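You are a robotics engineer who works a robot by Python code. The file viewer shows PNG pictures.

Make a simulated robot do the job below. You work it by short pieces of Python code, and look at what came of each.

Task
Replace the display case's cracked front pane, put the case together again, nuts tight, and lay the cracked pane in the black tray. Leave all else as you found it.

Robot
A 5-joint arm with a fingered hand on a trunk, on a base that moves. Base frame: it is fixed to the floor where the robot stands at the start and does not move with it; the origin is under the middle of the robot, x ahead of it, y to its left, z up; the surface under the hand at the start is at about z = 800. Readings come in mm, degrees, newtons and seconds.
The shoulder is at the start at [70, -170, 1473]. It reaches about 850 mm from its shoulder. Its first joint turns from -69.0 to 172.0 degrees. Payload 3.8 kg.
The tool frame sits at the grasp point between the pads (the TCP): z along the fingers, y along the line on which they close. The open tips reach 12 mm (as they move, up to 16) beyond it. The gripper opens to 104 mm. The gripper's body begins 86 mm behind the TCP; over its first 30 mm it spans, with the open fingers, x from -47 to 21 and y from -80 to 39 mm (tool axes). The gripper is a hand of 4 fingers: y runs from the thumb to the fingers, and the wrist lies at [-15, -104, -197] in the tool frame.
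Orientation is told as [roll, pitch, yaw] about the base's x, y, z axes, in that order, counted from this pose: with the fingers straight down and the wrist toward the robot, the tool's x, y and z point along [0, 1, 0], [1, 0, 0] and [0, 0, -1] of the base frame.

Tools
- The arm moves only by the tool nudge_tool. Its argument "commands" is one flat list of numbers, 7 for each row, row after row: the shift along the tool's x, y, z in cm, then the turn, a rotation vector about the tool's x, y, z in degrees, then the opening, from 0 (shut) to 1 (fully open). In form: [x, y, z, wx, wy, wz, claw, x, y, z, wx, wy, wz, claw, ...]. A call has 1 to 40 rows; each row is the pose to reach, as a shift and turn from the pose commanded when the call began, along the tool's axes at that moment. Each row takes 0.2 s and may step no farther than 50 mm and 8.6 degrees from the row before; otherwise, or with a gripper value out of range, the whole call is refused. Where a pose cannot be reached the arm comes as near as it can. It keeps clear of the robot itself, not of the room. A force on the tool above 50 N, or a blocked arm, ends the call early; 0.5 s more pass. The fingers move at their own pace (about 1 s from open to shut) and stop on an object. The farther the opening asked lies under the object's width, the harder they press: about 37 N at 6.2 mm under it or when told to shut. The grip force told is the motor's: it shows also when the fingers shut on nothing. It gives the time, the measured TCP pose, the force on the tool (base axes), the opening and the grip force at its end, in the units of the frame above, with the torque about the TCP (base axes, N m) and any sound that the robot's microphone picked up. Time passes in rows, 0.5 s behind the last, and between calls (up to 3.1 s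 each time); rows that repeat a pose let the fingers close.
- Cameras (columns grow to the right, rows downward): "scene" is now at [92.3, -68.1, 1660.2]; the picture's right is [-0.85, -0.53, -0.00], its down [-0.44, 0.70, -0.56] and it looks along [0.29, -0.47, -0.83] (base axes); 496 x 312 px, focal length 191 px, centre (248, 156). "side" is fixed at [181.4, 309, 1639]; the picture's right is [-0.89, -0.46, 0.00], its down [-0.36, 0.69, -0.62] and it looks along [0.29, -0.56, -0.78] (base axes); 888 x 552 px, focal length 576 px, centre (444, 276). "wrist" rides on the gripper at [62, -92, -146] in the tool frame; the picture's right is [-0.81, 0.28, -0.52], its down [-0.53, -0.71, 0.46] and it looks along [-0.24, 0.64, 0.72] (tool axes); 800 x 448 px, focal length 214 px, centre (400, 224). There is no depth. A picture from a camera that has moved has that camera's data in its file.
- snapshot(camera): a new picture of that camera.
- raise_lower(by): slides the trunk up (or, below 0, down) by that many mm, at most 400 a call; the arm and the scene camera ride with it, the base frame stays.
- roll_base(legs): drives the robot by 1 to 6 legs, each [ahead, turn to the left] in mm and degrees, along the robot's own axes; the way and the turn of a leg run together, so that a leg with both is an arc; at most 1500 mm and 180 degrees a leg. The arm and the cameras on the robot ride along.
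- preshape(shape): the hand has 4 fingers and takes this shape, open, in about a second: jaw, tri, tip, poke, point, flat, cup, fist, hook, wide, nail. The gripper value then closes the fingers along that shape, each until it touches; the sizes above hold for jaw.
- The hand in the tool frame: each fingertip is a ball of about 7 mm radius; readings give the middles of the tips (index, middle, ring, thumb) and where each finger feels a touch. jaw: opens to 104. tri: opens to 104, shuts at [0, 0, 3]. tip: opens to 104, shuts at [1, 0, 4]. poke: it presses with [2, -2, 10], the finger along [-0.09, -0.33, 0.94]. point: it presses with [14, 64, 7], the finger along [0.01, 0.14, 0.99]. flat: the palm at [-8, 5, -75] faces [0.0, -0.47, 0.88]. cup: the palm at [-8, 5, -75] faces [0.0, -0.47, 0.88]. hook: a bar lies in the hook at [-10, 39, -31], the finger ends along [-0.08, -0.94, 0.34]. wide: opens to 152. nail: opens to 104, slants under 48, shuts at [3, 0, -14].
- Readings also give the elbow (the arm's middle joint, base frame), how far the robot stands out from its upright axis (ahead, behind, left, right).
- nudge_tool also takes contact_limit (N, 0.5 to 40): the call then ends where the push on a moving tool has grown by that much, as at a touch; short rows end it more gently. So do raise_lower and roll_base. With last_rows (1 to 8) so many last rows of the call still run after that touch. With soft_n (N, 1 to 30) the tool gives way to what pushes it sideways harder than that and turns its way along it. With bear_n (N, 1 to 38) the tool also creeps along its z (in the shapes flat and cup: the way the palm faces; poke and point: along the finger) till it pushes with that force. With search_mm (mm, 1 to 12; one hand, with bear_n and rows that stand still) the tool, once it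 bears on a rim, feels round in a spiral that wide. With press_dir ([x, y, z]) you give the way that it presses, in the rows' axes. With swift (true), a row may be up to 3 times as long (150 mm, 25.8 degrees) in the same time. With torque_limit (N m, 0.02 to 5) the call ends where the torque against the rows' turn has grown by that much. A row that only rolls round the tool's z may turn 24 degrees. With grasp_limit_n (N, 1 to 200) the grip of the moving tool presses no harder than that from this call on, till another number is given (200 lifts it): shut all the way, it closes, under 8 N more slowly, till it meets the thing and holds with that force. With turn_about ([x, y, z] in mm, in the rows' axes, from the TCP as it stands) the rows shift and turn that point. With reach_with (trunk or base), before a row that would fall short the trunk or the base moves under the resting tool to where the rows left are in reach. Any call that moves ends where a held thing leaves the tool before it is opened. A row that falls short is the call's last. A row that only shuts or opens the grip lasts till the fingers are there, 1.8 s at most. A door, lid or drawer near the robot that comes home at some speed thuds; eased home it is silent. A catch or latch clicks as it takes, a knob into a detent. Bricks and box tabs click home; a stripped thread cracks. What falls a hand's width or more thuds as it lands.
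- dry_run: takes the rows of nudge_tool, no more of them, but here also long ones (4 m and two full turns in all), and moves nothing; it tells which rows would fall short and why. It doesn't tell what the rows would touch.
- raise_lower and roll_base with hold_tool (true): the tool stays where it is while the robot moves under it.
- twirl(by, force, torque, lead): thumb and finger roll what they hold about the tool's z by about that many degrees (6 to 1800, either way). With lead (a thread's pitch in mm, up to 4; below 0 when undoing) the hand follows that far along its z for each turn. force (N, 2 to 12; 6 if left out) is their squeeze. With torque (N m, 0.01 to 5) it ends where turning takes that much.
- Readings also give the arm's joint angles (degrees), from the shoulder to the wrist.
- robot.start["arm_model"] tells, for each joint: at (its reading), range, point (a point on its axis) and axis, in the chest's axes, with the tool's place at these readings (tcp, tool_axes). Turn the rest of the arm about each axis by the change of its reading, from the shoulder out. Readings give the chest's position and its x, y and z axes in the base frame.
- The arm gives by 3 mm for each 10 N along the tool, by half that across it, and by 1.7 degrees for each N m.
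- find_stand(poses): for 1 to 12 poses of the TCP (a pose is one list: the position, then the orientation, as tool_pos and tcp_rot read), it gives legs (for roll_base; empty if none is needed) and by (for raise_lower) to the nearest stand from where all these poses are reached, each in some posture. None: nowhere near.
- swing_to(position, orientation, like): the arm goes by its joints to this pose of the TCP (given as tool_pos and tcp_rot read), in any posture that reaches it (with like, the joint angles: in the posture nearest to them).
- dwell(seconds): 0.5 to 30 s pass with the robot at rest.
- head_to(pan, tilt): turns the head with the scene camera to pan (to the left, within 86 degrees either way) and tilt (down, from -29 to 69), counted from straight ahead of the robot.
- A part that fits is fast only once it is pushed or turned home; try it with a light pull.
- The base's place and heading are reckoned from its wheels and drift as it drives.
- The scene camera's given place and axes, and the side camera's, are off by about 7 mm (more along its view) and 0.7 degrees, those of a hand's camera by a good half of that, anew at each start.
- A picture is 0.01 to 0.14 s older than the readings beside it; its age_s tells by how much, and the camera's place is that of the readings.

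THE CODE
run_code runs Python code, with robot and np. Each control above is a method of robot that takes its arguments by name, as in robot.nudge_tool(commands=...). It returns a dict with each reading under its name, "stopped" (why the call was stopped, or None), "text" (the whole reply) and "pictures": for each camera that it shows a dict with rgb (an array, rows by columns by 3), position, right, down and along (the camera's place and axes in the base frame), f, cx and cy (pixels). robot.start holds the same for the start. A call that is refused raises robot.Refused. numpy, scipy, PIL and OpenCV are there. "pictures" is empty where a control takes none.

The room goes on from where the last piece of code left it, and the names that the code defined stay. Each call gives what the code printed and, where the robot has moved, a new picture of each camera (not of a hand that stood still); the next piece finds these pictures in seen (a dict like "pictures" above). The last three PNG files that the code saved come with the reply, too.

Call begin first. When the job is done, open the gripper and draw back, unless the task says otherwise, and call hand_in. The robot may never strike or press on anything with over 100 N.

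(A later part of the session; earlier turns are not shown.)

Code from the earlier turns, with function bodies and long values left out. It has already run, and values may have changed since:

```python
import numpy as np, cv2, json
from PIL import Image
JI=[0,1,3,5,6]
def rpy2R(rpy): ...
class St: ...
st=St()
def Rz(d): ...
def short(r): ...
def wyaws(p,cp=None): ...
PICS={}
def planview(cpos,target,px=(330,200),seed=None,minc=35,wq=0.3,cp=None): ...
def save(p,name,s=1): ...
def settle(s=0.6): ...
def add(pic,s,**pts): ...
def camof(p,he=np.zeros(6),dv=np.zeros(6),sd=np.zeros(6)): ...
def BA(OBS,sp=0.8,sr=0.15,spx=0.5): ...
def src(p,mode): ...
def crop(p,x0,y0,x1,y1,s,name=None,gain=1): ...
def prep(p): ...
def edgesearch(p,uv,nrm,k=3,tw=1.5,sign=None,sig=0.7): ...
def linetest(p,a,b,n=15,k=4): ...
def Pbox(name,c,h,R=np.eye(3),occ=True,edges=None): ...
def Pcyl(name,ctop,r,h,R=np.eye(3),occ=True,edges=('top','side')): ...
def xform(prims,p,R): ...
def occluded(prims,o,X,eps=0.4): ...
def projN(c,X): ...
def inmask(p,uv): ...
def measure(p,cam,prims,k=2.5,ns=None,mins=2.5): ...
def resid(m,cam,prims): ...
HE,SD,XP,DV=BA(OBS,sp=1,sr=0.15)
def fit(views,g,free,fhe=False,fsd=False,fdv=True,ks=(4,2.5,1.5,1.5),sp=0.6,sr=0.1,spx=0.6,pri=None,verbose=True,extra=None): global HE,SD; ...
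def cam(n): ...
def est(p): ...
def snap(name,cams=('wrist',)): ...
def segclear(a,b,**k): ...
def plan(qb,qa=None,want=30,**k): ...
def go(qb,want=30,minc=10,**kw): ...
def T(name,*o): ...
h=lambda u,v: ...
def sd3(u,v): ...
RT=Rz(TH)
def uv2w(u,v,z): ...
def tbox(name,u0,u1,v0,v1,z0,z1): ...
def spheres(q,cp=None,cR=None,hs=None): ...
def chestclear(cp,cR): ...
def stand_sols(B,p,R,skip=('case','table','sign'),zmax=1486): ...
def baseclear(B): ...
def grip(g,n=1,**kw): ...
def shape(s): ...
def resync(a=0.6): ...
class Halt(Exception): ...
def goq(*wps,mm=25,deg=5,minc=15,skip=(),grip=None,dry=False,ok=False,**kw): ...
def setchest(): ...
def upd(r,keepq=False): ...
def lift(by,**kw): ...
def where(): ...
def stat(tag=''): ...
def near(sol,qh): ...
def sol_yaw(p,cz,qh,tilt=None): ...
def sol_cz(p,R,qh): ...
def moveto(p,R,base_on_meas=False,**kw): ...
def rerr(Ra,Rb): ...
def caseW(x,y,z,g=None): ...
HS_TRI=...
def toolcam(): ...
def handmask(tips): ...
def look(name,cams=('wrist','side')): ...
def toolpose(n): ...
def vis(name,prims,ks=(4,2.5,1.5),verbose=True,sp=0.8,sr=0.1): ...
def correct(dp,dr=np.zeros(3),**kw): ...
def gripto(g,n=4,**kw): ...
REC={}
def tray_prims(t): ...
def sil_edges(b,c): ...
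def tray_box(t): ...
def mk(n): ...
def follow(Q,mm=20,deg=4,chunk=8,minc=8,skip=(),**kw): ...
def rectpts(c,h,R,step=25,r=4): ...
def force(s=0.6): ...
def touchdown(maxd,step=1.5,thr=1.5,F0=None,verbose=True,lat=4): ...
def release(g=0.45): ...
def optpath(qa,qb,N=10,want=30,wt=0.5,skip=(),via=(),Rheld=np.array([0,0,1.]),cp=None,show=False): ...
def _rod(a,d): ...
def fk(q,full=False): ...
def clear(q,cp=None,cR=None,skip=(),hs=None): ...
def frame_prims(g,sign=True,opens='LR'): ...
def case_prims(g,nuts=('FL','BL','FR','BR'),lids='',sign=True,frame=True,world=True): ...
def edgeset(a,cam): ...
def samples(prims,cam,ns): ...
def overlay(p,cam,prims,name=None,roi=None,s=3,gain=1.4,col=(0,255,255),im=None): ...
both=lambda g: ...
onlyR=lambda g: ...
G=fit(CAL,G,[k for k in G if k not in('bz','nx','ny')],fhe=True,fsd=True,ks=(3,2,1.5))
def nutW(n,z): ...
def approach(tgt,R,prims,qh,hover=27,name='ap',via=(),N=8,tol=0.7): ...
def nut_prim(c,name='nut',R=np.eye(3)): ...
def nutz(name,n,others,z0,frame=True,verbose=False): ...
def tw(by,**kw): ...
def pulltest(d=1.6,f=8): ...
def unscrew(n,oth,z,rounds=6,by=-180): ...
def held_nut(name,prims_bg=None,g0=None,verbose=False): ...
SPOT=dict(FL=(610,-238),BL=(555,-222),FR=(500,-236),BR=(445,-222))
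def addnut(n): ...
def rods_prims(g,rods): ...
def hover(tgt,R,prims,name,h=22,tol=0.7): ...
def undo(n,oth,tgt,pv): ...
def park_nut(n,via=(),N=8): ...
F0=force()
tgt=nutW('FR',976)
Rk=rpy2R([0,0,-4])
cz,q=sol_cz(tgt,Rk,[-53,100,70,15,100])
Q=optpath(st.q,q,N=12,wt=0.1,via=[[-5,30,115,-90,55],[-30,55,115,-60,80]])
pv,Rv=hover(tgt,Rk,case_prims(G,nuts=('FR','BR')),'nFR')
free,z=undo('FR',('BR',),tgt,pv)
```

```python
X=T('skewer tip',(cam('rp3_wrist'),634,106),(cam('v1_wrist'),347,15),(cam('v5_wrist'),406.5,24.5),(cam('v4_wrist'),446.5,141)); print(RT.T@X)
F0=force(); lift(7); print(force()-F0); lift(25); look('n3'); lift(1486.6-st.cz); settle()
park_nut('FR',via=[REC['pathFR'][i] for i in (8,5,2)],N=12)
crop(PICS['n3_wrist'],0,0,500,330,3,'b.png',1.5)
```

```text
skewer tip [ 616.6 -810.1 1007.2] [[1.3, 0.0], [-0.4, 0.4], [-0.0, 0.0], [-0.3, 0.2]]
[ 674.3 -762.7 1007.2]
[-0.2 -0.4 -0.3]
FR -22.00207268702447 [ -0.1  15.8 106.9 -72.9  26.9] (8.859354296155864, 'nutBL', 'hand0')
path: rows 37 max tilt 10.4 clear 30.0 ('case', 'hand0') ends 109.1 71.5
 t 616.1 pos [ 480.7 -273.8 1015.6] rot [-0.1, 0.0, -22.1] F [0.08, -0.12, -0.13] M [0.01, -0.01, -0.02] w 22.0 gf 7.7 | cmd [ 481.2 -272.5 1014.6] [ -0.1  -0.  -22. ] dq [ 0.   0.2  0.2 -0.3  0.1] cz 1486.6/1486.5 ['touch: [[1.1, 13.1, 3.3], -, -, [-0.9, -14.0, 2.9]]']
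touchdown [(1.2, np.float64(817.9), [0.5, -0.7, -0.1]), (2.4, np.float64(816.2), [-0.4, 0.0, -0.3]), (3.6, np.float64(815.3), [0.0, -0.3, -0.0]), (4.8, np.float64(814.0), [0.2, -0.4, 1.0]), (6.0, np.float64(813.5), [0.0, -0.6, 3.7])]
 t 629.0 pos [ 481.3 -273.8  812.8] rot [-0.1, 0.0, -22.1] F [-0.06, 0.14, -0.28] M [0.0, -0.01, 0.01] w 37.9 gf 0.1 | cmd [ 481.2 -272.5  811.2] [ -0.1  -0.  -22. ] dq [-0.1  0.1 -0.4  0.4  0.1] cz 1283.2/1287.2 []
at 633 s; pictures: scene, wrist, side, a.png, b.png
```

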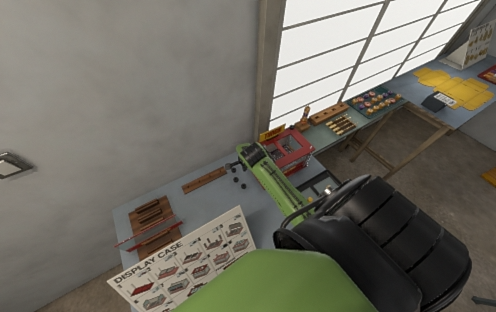

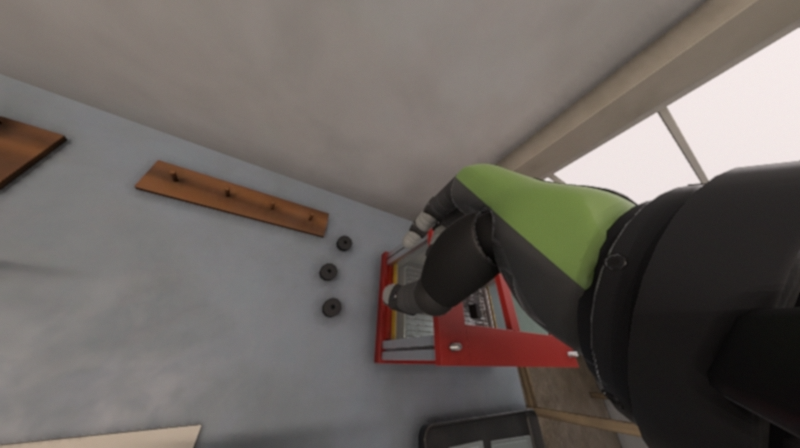

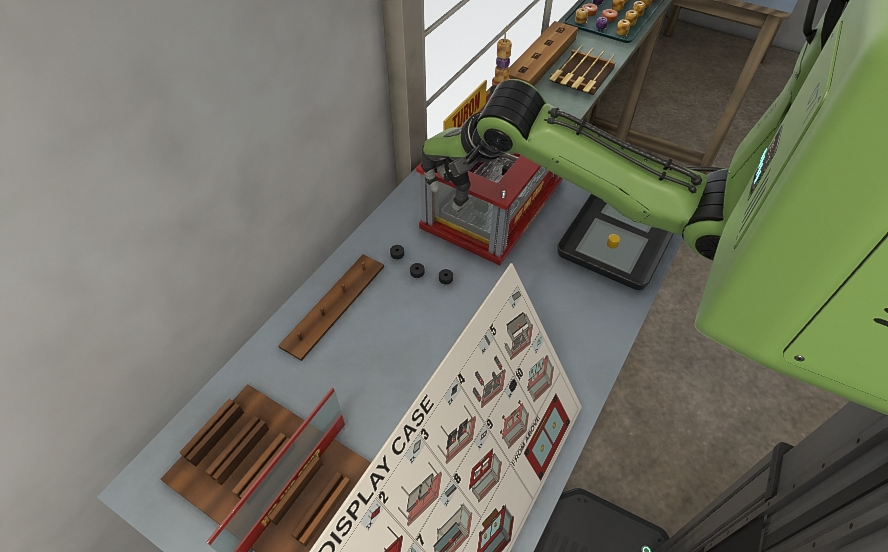

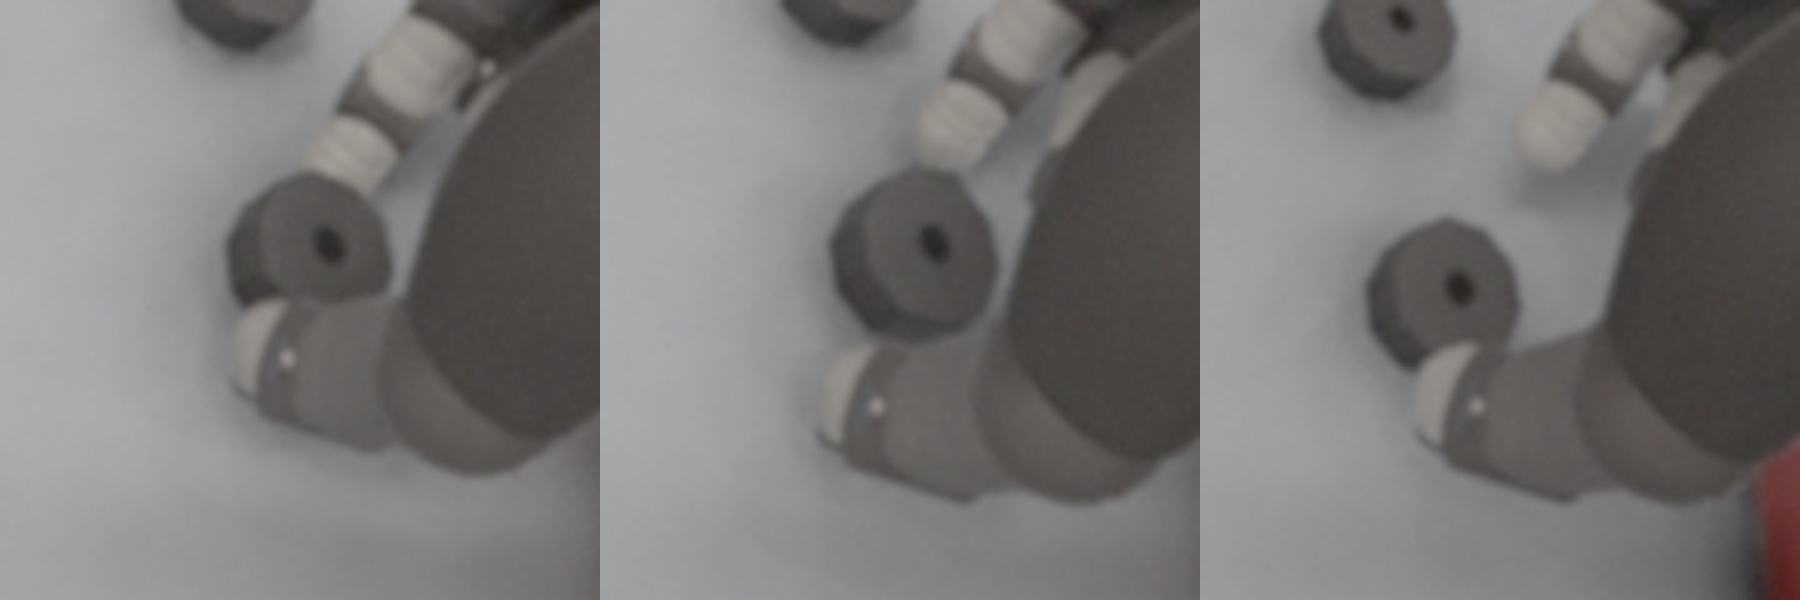

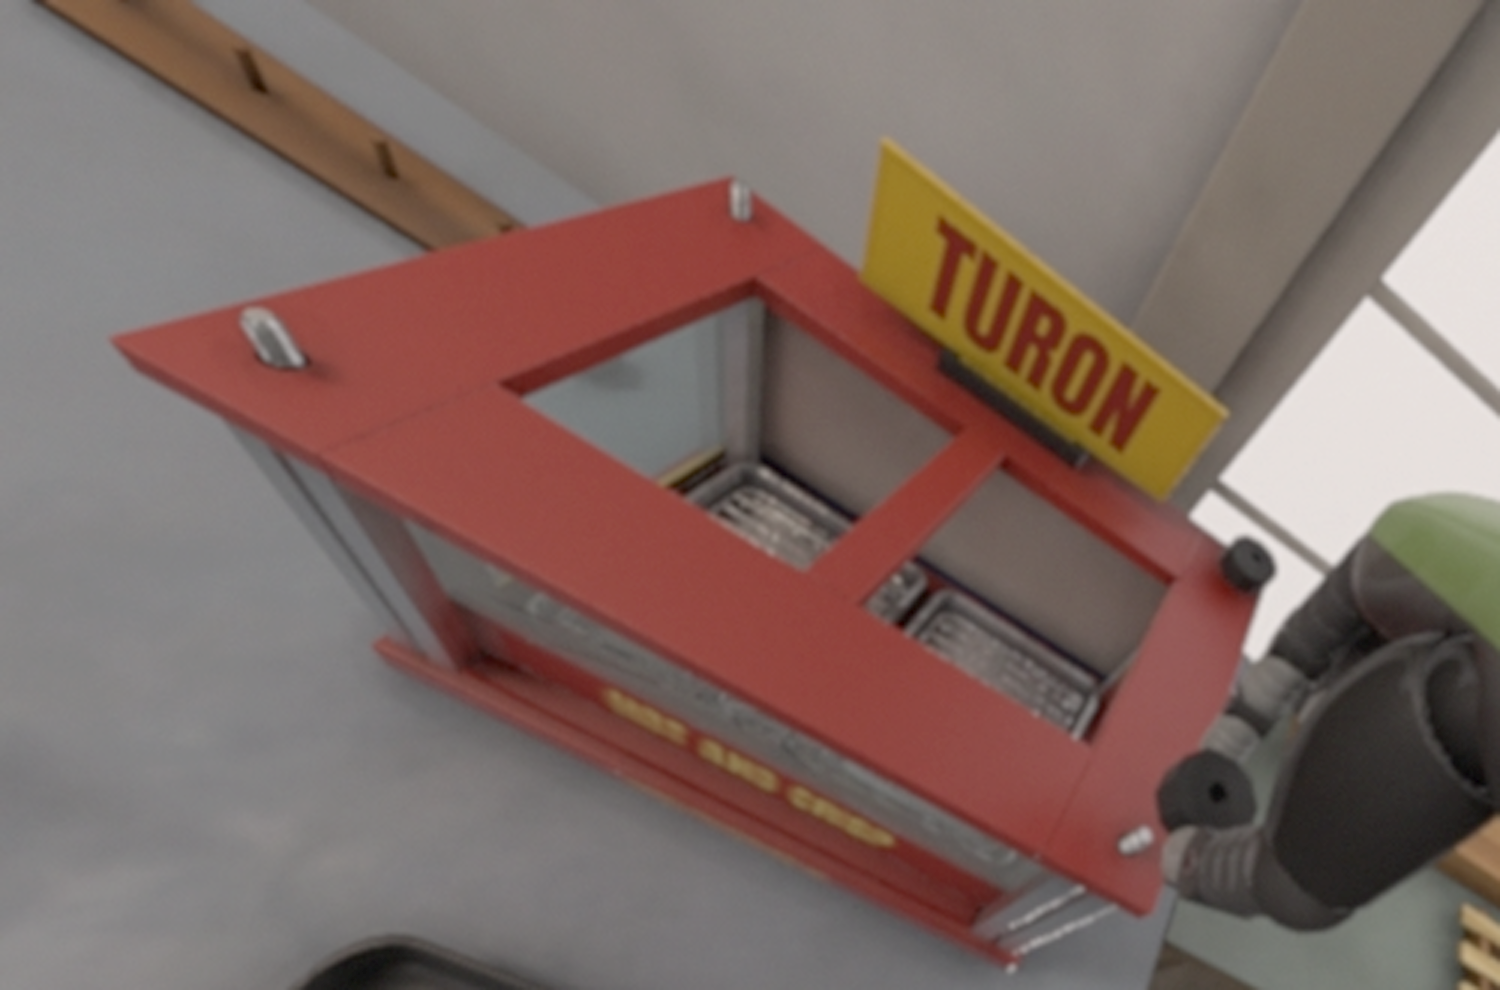

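```python
tbox('skewer',644,704,-793,-733,750,1012)
gripto(0.42,2)
tgt=nutW('BR',976); Rk=rpy2R([0,0,-15]); cz,q=sol_cz(tgt,Rk,[-58,123,50,30,133]); print(cz,q,clear(q,np.array([0,0,cz]),skip=('case',)),chestclear(np.array([0,0,cz]),np.eye(3)))
Q=optpath(st.q,q,N=12,wt=0.1,via=[[-5,30,115,-90,55],[-30,55,115,-60,80]]); follow(Q); REC['pathBR']=Q
lift(cz+70-st.cz); settle(); stat()
pv,Rv=hover(tgt,Rk,case_prims(G,nuts=('BR',)),'nBR')
overlay(PICS['nBR_wrist'],cam('nBR_wrist'),case_prims(G,nuts=('BR',)),'a.png',(0,100,500,448),3)
```

```text
1228.5918297313415 [-60.  123.8  52.4  26.8 136.4] (27.84327115300715, 'sign', 'hand4') 70.54346188030537
path: rows 41 max tilt 16.3 clear 29.9 ('case', 'hand1') ends 71.9 84.9
 t 645.5 pos [ 550.2 -627.3 1046.8] rot [-0.3, 0.0, -14.9] F [0.11, -0.23, 0.13] M [-0.01, 0.0, 0.01] w 42.4 gf 0.2 | cmd [ 551.2 -627.2 1046.3] [ -0.  -0. -15.] dq [-0.  -0.1  0.2 -0.4 -0.3] cz 1298.6/1298.7 []
err [  0.4   1.2 -22.1] [ 0.2  0.1 -0.2] med 0.25 n 136
err [  0.4   0.2 -22.3] [-0.1  0.3 -0.3] med 0.21 n 134
at 649 s; pictures: scene, wrist, side, a.png
```

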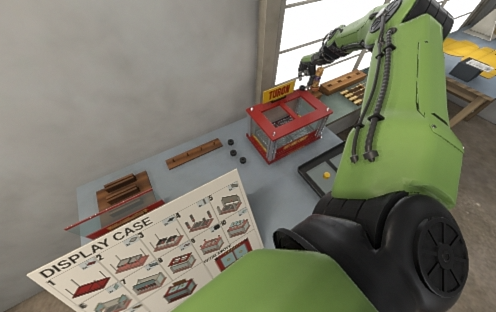

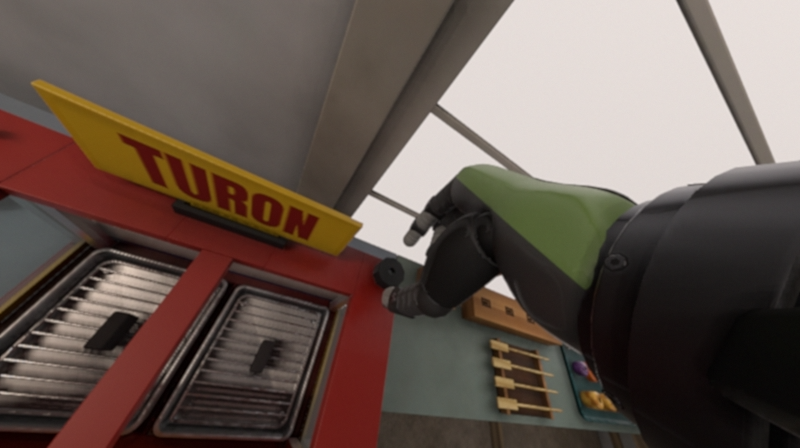

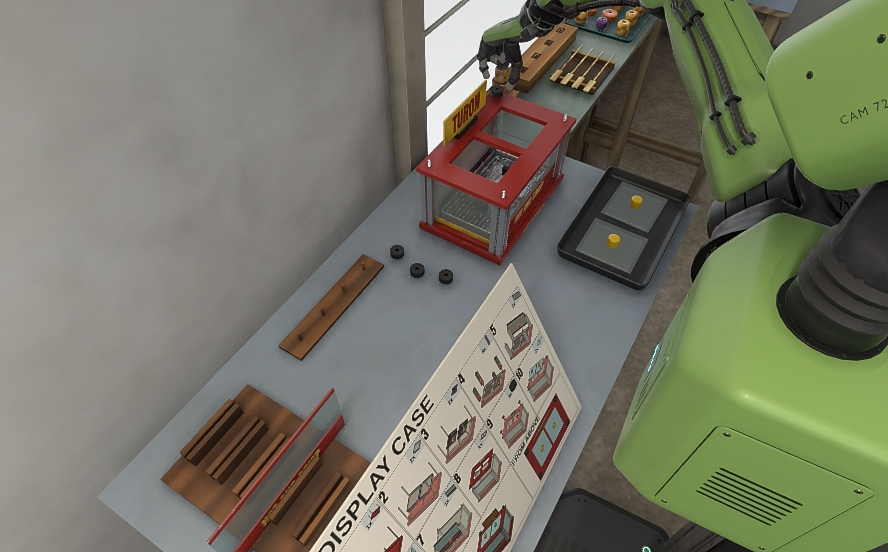

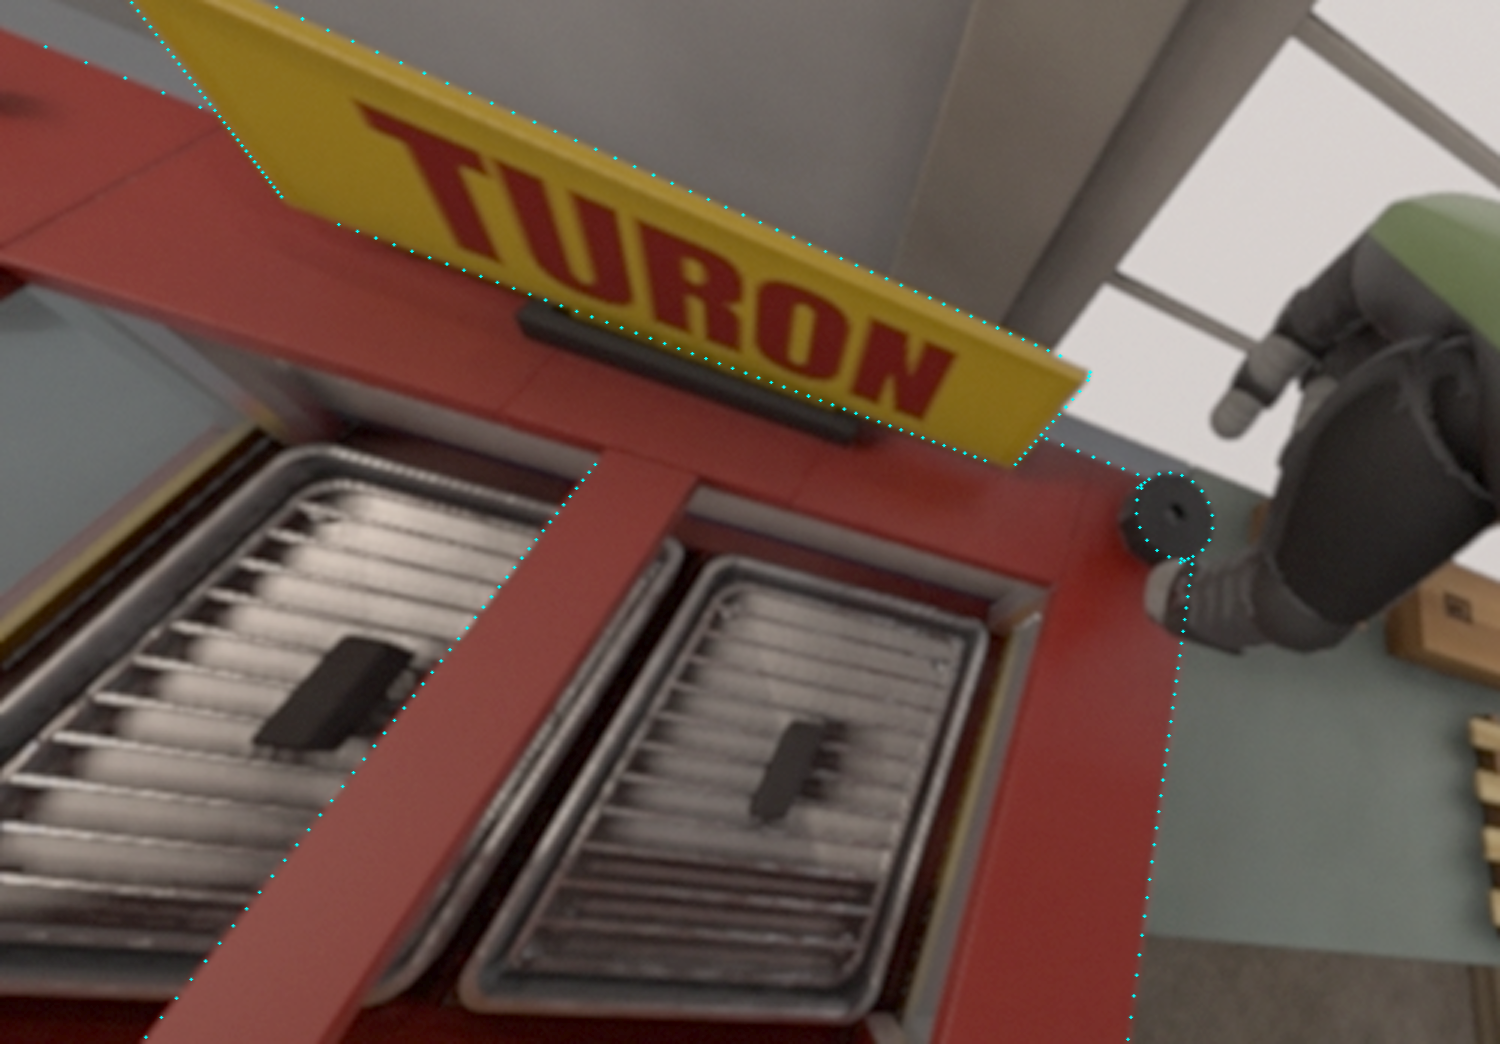

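```python
free,z=undo('BR',(),tgt,pv); print(free,z); stat()
look('tn'); crop(PICS['tn_wrist'],360,225,440,305,8,'a.png',2.2)
```

```text
t 651.6 pos [ 551.  -627.1  976.5] rot [-0.1, -0.1, -14.8] F [-0.2, -0.35, 0.05] M [0.0, 0.04, -0.01] w 42.4 gf 0.1 | cmd [ 551.7 -626.   977.1] [ -0.  -0. -15.] dq [ 0.2 -0.2  0.1 -0.  -0.4] cz 1230.3/1230.5 []
start nut top 977.58 [ 0.3  0.3 -0.4]
 t 653.8 pos [ 551.  -627.9  976.6] rot [-0.1, 0.0, -14.8] F [0.01, -0.08, 0.31] M [0.03, 0.0, 0.03] w 23.9 gf 9.6 | cmd [ 551.7 -626.   977.1] [ -0.  -0. -15.] dq [ 0.3 -0.3  0.2 -0.1 -0.5] cz 1230.3/1230.5 ['touch: [[0.1, 14.0, 4.3], -, -, [0.8, -13.1, 2.4]]']
twirl -120 {'force': 10} | contact_force: [-1.2, 0.8, 0.2] | width: 34.3 | grasp_force: 0.0 | fingers rolled: -118.0 | strokes: 4 | pos [ 551.5 -627.5  974. ] [-0.2, 0.0, -14.8]
   nut top 978.44 tcp err [0.5 0.3 0.9]
twirl -300 {'force': 8} | contact_force: [-0.2, 0.7, 0.8] | mean force: [0.96, -0.24, 0.07] | width: 28.9 | grasp_force: 0.1 | fingers rolled: -300.0 | strokes: 9 | pos [ 551.1 -627.2  975.9] [-0.1, -0.1, -14.8]
   nut top 979.83 tcp err [0.3 0.4 0.9]
twirl -300 {'force': 8} | contact_force: [0.3, -0.3, 0.3] | mean force: [1.34, -0.72, -0.15] | width: 31.2 | grasp_force: 0.1 | fingers rolled: -300.0 | strokes: 9 | pos [ 550.8 -627.3  976.9] [-0.1, 0.0, -14.8]
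   nut top 980.99 tcp err [0.2 0.5 1.5]
twirl -270 {'force': 8} | contact_force: [0.1, 0.0, 0.0] | mean force: [0.69, -0.71, 0.17] | width: 27.2 | grasp_force: 0.0 | fingers rolled: -268.0 | strokes: 8 | pos [ 550.2 -626.3  979. ] [-0.2, 0.0, -14.9]
   nut top 981.90 tcp err [0.7 0.4 0.9]
   pull: held [-0.9 -0.5 -3.3] 1.6
twirl -150 {'force': 8} | contact_force: [-1.0, 0.8, 0.1] | width: 33.5 | grasp_force: 0.2 | fingers rolled: -153.0 | strokes: 5 | pos [ 551.2 -627.2  980.9] [-0.2, -0.1, -14.8]
   nut top 982.36 tcp err [-0.3  0.6 -0.6]
   pull: free [ 0.5 -0.1 -0.6]
True 982.3614066256436
 t 745.2 pos [ 552.9 -628.4  983.7] rot [0.0, -0.1, -14.8] F [-0.48, 0.51, -0.67] M [-0.03, -0.01, -0.02] w 24.1 gf 8.3 | cmd [ 551.7 -626.   984.4] [ -0.  -0. -15.] dq [ 0.3 -0.1 -0.3  0.4 -0.3] cz 1237.6/1233.9 ['touch: [[1.2, 13.1, 3.2], -, -, [0.4, -13.7, 3.0]]']
at 745 s; pictures: scene, wrist, side, a.png
```

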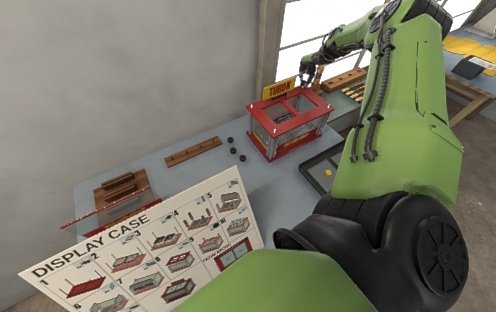

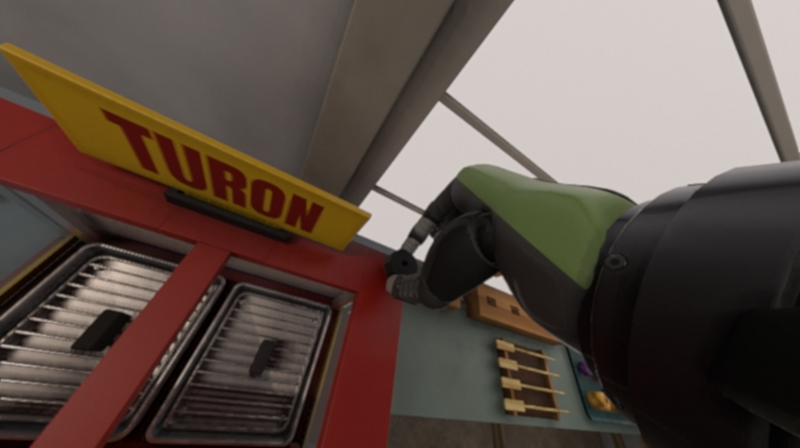

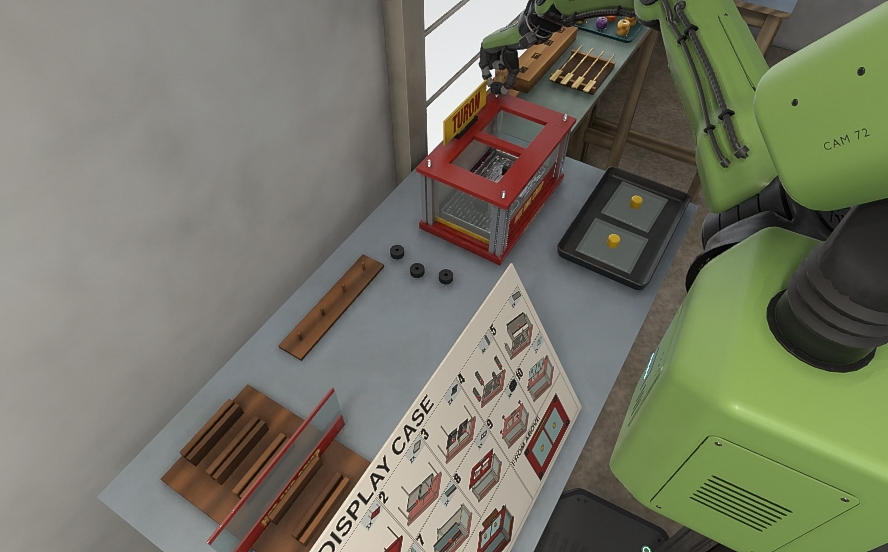

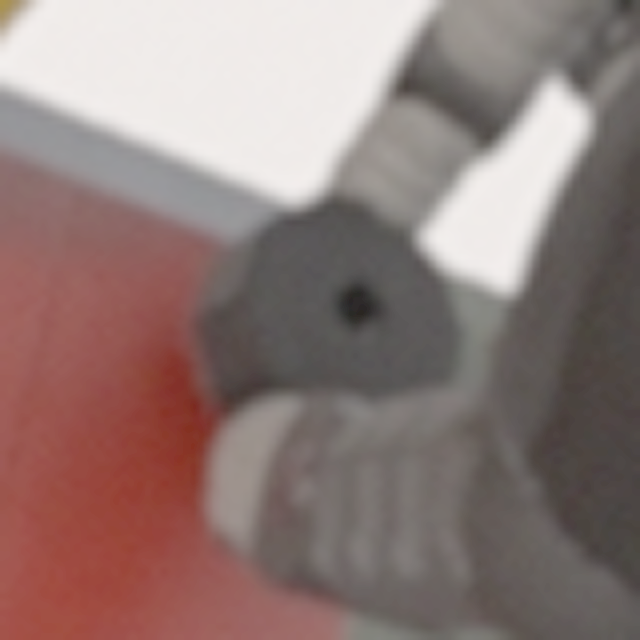

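```python
F0=force(); lift(7); print(force()-F0); lift(25); look('n4'); lift(1486.6-st.cz); settle()
park_nut('BR',via=[REC['pathBR'][i] for i in (8,5,2)],N=12)
look('nall',('wrist','side','scene'))
```

```text
[ 1.1 -0.2 -0.1]
BR -19.04637822264496 [ -9.5  15.8 116.8 -72.8  26.5] (4.970641897127464, 'nutFR', 'hand0')
path: rows 43 max tilt 11.3 clear 29.8 ('case', 'hand0') ends 84.6 77.9
 t 762.2 pos [ 427.1 -255.4 1013.5] rot [0.0, -0.3, -19.0] F [0.04, 0.19, -0.02] M [-0.01, 0.01, 0.01] w 24.3 gf 7.7 | cmd [ 427.6 -254.8 1014.1] [ -0.1  -0.1 -19.1] dq [-0.2  0.2  0.1  0.2  0.2] cz 1486.6/1487.5 ['touch: [[0.1, 13.7, 3.8], -, -, [1.0, -13.6, 3.4]]']
touchdown [(1.2, np.float64(820.3), [0.2, -0.4, 0.3]), (2.4, np.float64(819.5), [-0.1, -0.0, 0.6]), (3.6, np.float64(817.5), [0.2, 0.2, 0.1]), (4.8, np.float64(816.2), [-0.0, -0.2, 0.5]), (6.0, np.float64(815.5), [0.1, -0.2, 0.9]), (7.2, np.float64(814.9), [-0.7, -0.9, 3.6])]
 t 776.1 pos [ 427.1 -255.4  811.6] rot [0.1, -0.3, -19.0] F [-0.18, 0.18, -0.24] M [-0.02, -0.01, 0.02] w 40.1 gf 0.0 | cmd [ 427.6 -254.8  814.2] [ -0.1  -0.1 -19.1] dq [-0.3  0.1 -0.4  0.8  0.2] cz 1286.7/1288.8 []
at 780 s; pictures: scene, wrist, side, a.png
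```

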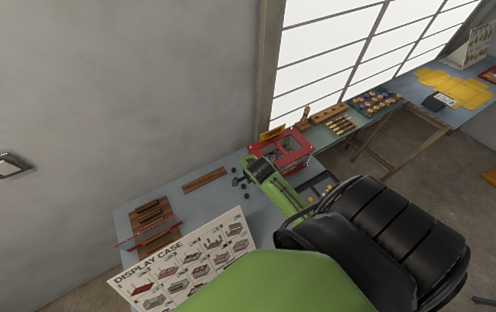

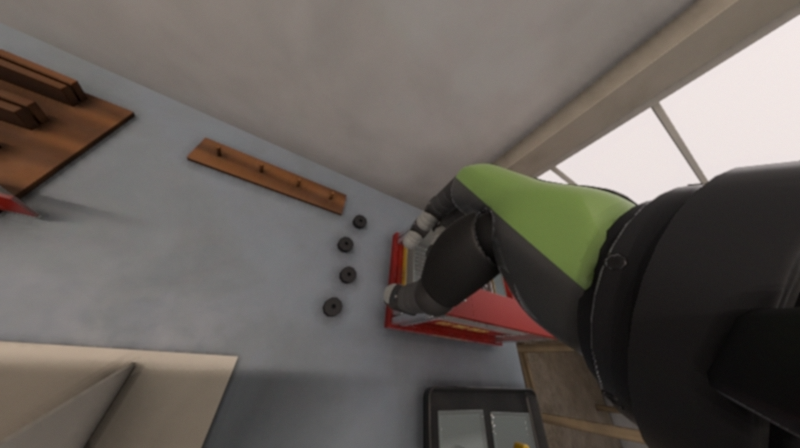

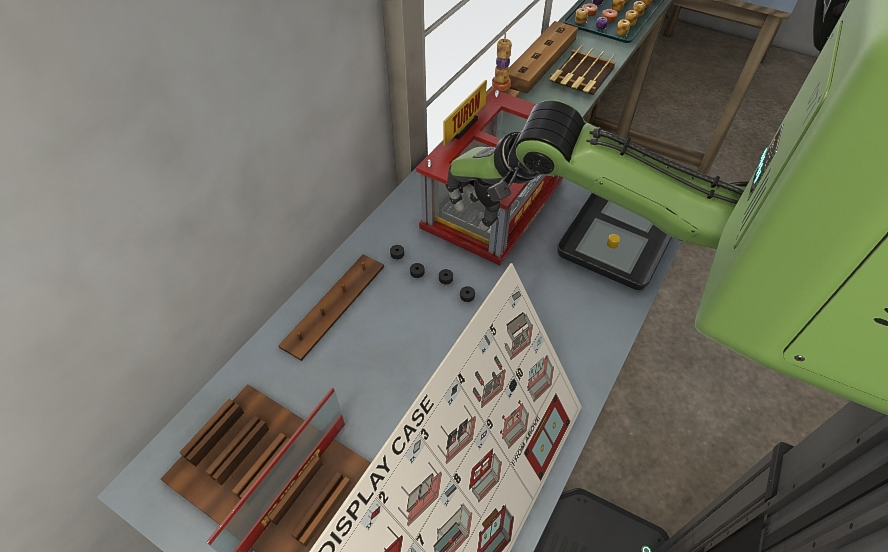

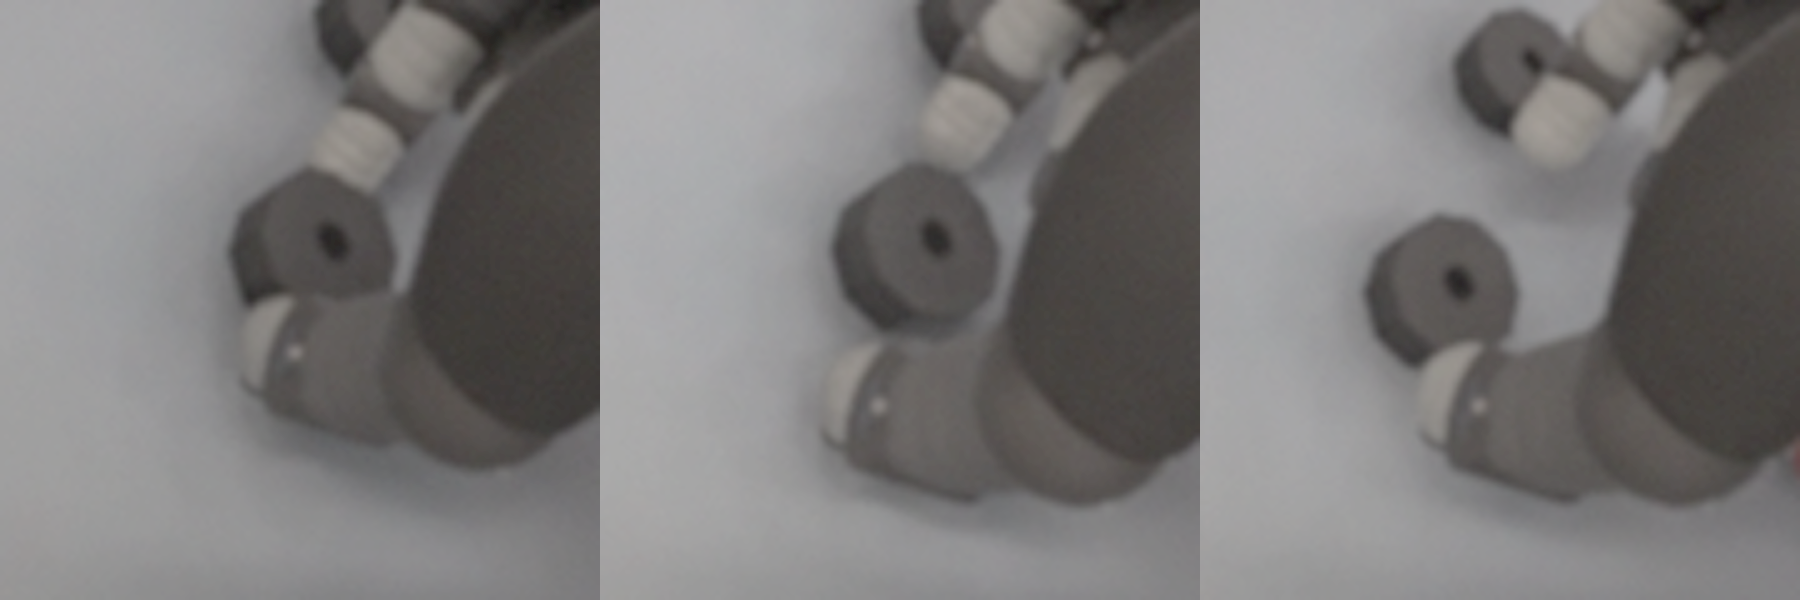

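```python
st.Od=np.zeros(3); st.Oth=0.   # world = Rz(Oth) @ odo + Od
def o2w(p): return Rz(st.Oth)@np.array(p,float)+st.Od
def upd(r,keepq=False):
    st.r=r; st.cpm=o2w(r['chest position']); st.cRm=Rz(st.Oth)@np.array(r['chest axes']).T
    st.qm=np.array([r['joint angles'][i] for i in JI])
    if not keepq or st.q is None: st.q=st.qm.copy()
    st.p=o2w(r['tool_pos']); st.R=Rz(st.Oth)@rpy2R(r['tcp_rot']); setchest()
    return r
def snap(name,cams=('wrist',)):
    for c in cams:
        p=dict(robot.snapshot(camera=c)['pictures'][c])
        if c!='side':
            p['position']=o2w(p['position'])
            for k in('right','down','along'): p[k]=Rz(st.Oth)@np.array(p[k])
        p.update(tp=st.p.copy(),tR=st.R.copy(),q=st.q.copy(),cp=st.cp.copy(),cR=st.cR.copy(),cam=c,w=st.r['width'],tips=st.r['fingertips'])
        if c=='wrist': est(p)
        PICS[name+'_'+c]=p; DV.pop(name+'_'+c,None)
    return PICS[name+'_'+cams[0]]
def setB():
    st.B=np.array([st.cpm[0],st.cpm[1],np.degrees(np.arctan2(st.cRm[1,0],st.cRm[0,0]))]); setchest()
def roll(legs,**kw):
    r=robot.roll_base(legs=[[float(a),float(b)] for a,b in legs],**kw); upd(r,True); setB()
    if r['stopped']: print('!! roll',r['stopped'],short(r))
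    settle(1); setB(); print('base',np.round(st.B,2).tolist(),'odo',r['robot x, y, heading'],'clear',baseclear(st.B)); 
    if r['stopped']: raise Halt('base stopped')
    return r
def shiftworld(d,th,about,names=()):
    """things seen at X are truly at Rz(th)(X-about)+about+d"""
    R=Rz(th); t=about-R@about+np.r_[d[:2],0]; t[2]=0
    st.Od=R@st.Od+t; st.Oth+=th; b=R@np.r_[st.B[:2],0]+t; st.B=np.r_[b[:2],st.B[2]+th]; upd(st.r,True)
    for n in names:
        p=PICS[n]
        for k in('position','tp','tpe','cp'):
            if k in p: p[k]=R@p[k]+t
        for k in('right','down','along','tR','tRe','cR'):
            if k in p: p[k]=R@p[k]
def reloc(names,prims,about=None,ks=(8,6,4,2.5,1.5),pri=(15,15,2)):
    about=np.array([G['cx'],G['cy'],0]) if about is None else np.array(about,float)*[1,1,0]
    f=lambda g:xform(prims,about-Rz(g['th'])@about+[g['x'],g['y'],0],Rz(g['th']))
    g=fit({n:f for n in names},dict(x=0,y=0,th=0),['x','y','th'],ks=ks,pri=dict(zip(['x','y','th'],pri)),sp=0.5,sr=0.08)
    shiftworld(-np.array([g['x'],g['y']]),-g['th'],about+[g['x'],g['y'],0],names); print('base now',np.round(st.B,2).tolist())
    return g
HS_JAW=[((6,28,4),8),((-11,28,4),8),((-27,28,0),8),((0,-29,3),9),((-11,40,-40),28),((0,-45,-45),16),((-12,-10,-90),40),((-15,-50,-125),42),((-15,-71,-153),38),((-15,-104,-197),42),((62,-92,-146),25)]
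st.hs=HS_JAW
qv=sol_yaw([430,-400,1075],1486.6,[0,35,110,-90,65])[1]; print(qv,clear(qv))
follow(optpath(st.q,qv,N=5)); shape('jaw'); gripto(0.4,6); settle()
roll([[0,5]]); stat(); look('b1')
g=reloc(['b1_wrist'],case_prims(G,nuts=()))
overlay(PICS['b1_wrist'],cam('b1_wrist'),case_prims(G,nuts=()),'a.png',(150,120,560,448),3)
```

```text
[ -0.5  34.1 113.  -97.2  68.8] (85.07400454090043, 'case', 'hand3')
path: rows 18 max tilt 0.4 clear 49.4 ('case', 'hand2') ends 63.6 85.1
base [0.2, -0.9, 4.96] odo [0.6, 0.7, 5.1] clear 68
 t 791.3 pos [ 463.1 -361.6 1073. ] rot [0.0, 0.1, -58.9] F [-0.27, 0.2, 0.0] M [-0.04, 0.01, -0.03] w 41.3 gf 0.2 | cmd [ 463.1 -362.4 1075.4] [ -0.   -0.  -58.9] dq [ 0.   0.   0.1 -0.2 -0. ] cz 1486.6/1484.8 []
x=-0.28(0.61) y=-0.11(0.58) th=-0.11(0.14)
   b1_wrist 90 / 93 med 0.14 [0.0, 0.0, 0.31, -0.04, -0.0, 0.0]
base now [-0.44, -1.69, 5.07]
at 791 s; pictures: scene, wrist, side, a.png
```

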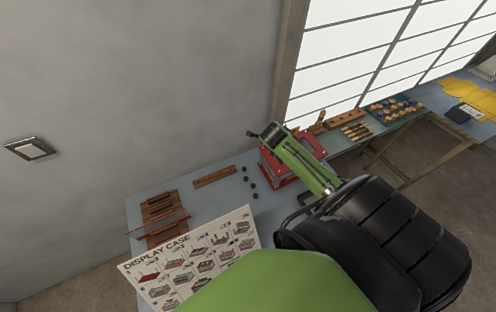

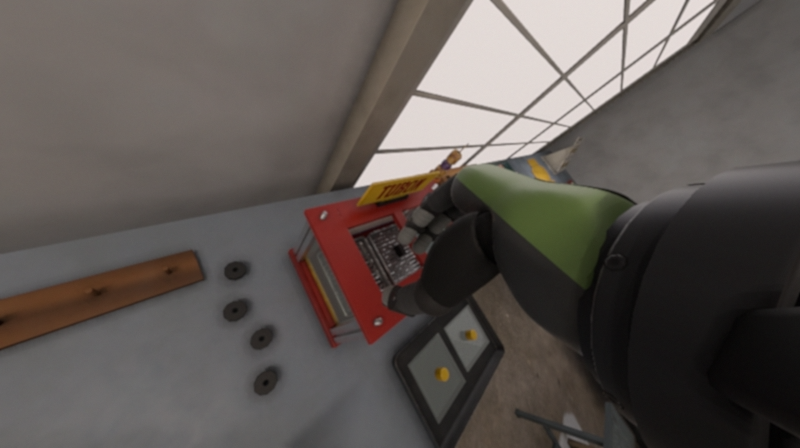

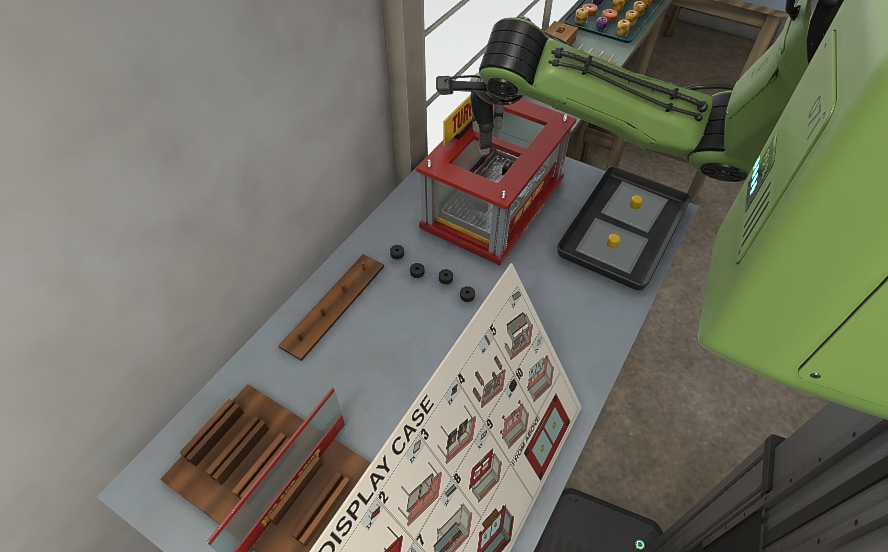

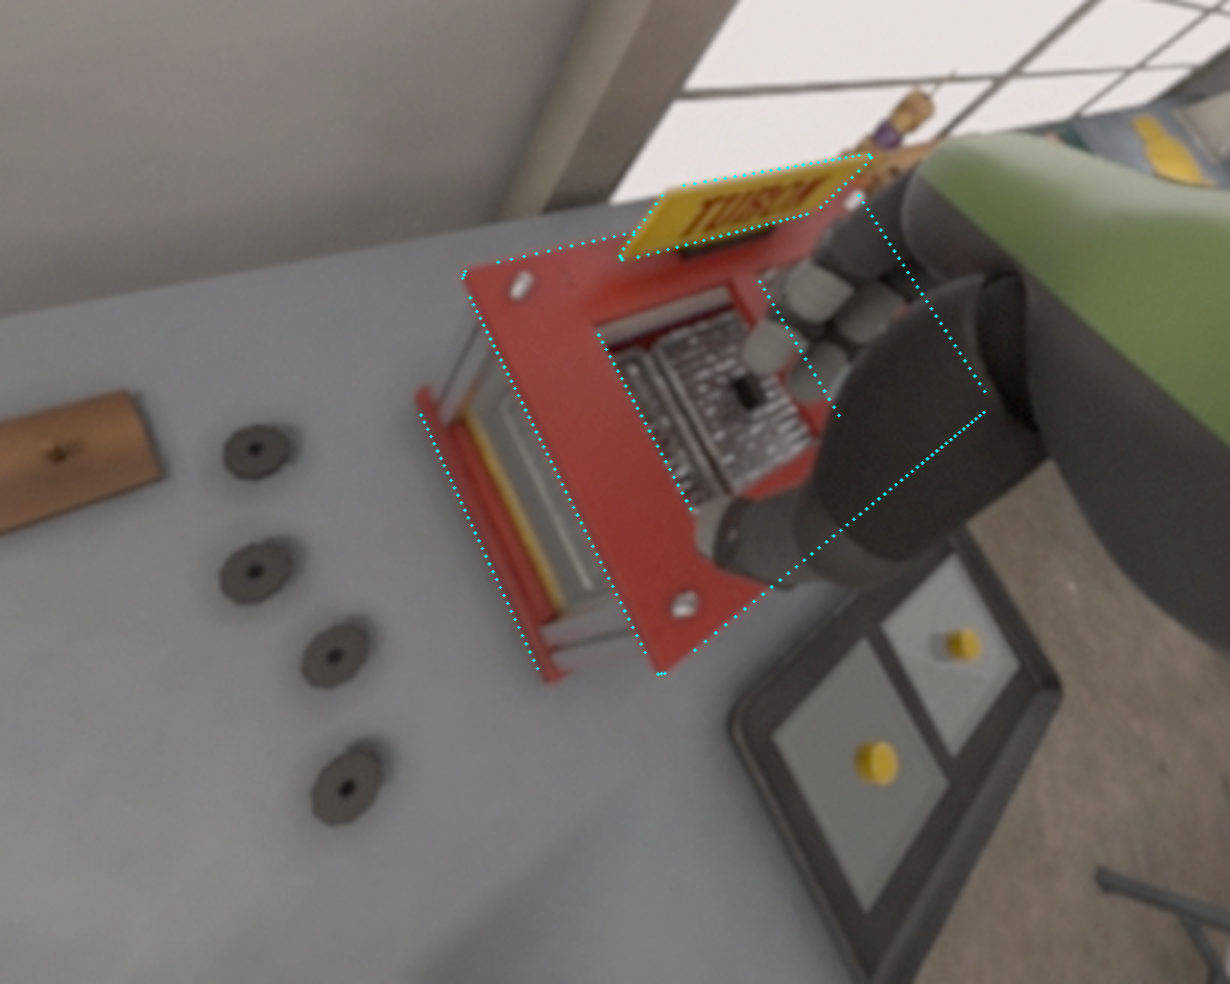

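```python
st.hs=HS_TRI; shape('tri'); gripto(0.38,6); settle()
tgt=caseW(9,0,960.6); Rk=rpy2R([0,0,G['yaw']-90])
cz,q=sol_cz(tgt,Rk,[14,38,79,-95,89]); print(cz,q,clear(q,np.array([*st.B[:2],cz]),skip=('case',)))
follow(optpath(st.q,q,N=5)); settle()
bare=case_prims(G,nuts=())
pv,Rv=hover(tgt,Rk,bare,'fg',h=25,tol=0.5); stat()
overlay(PICS['fg_wrist'],cam('fg_wrist'),bare,'a.png',(50,120,560,448),3)
```

```text
1389.8813577548856 [ 16.   38.7  79.5 -97.7  87.5] (34.7799721204962, 'sign', 'hand5')
path: rows 15 max tilt 0.1 clear 51.5 ('sign', 'hand0') ends 85.4 51.9
err [ -0.5  -0.1 -22.5] [-0.1 -0.  -0.2] med 0.34 n 147
 t 801.6 pos [ 494.5 -497.3  983. ] rot [0.1, 0.1, -93.9] F [-0.1, -0.28, 0.22] M [-0.01, 0.0, 0.01] w 40.8 gf 0.1 | cmd [ 494.6 -497.4  983.4] [  0.   -0.  -94.2] dq [-0.1 -0.1 -0.4  0.6  0. ] cz 1412.6/1415.2 []
at 802 s; pictures: scene, wrist, side, a.png
```

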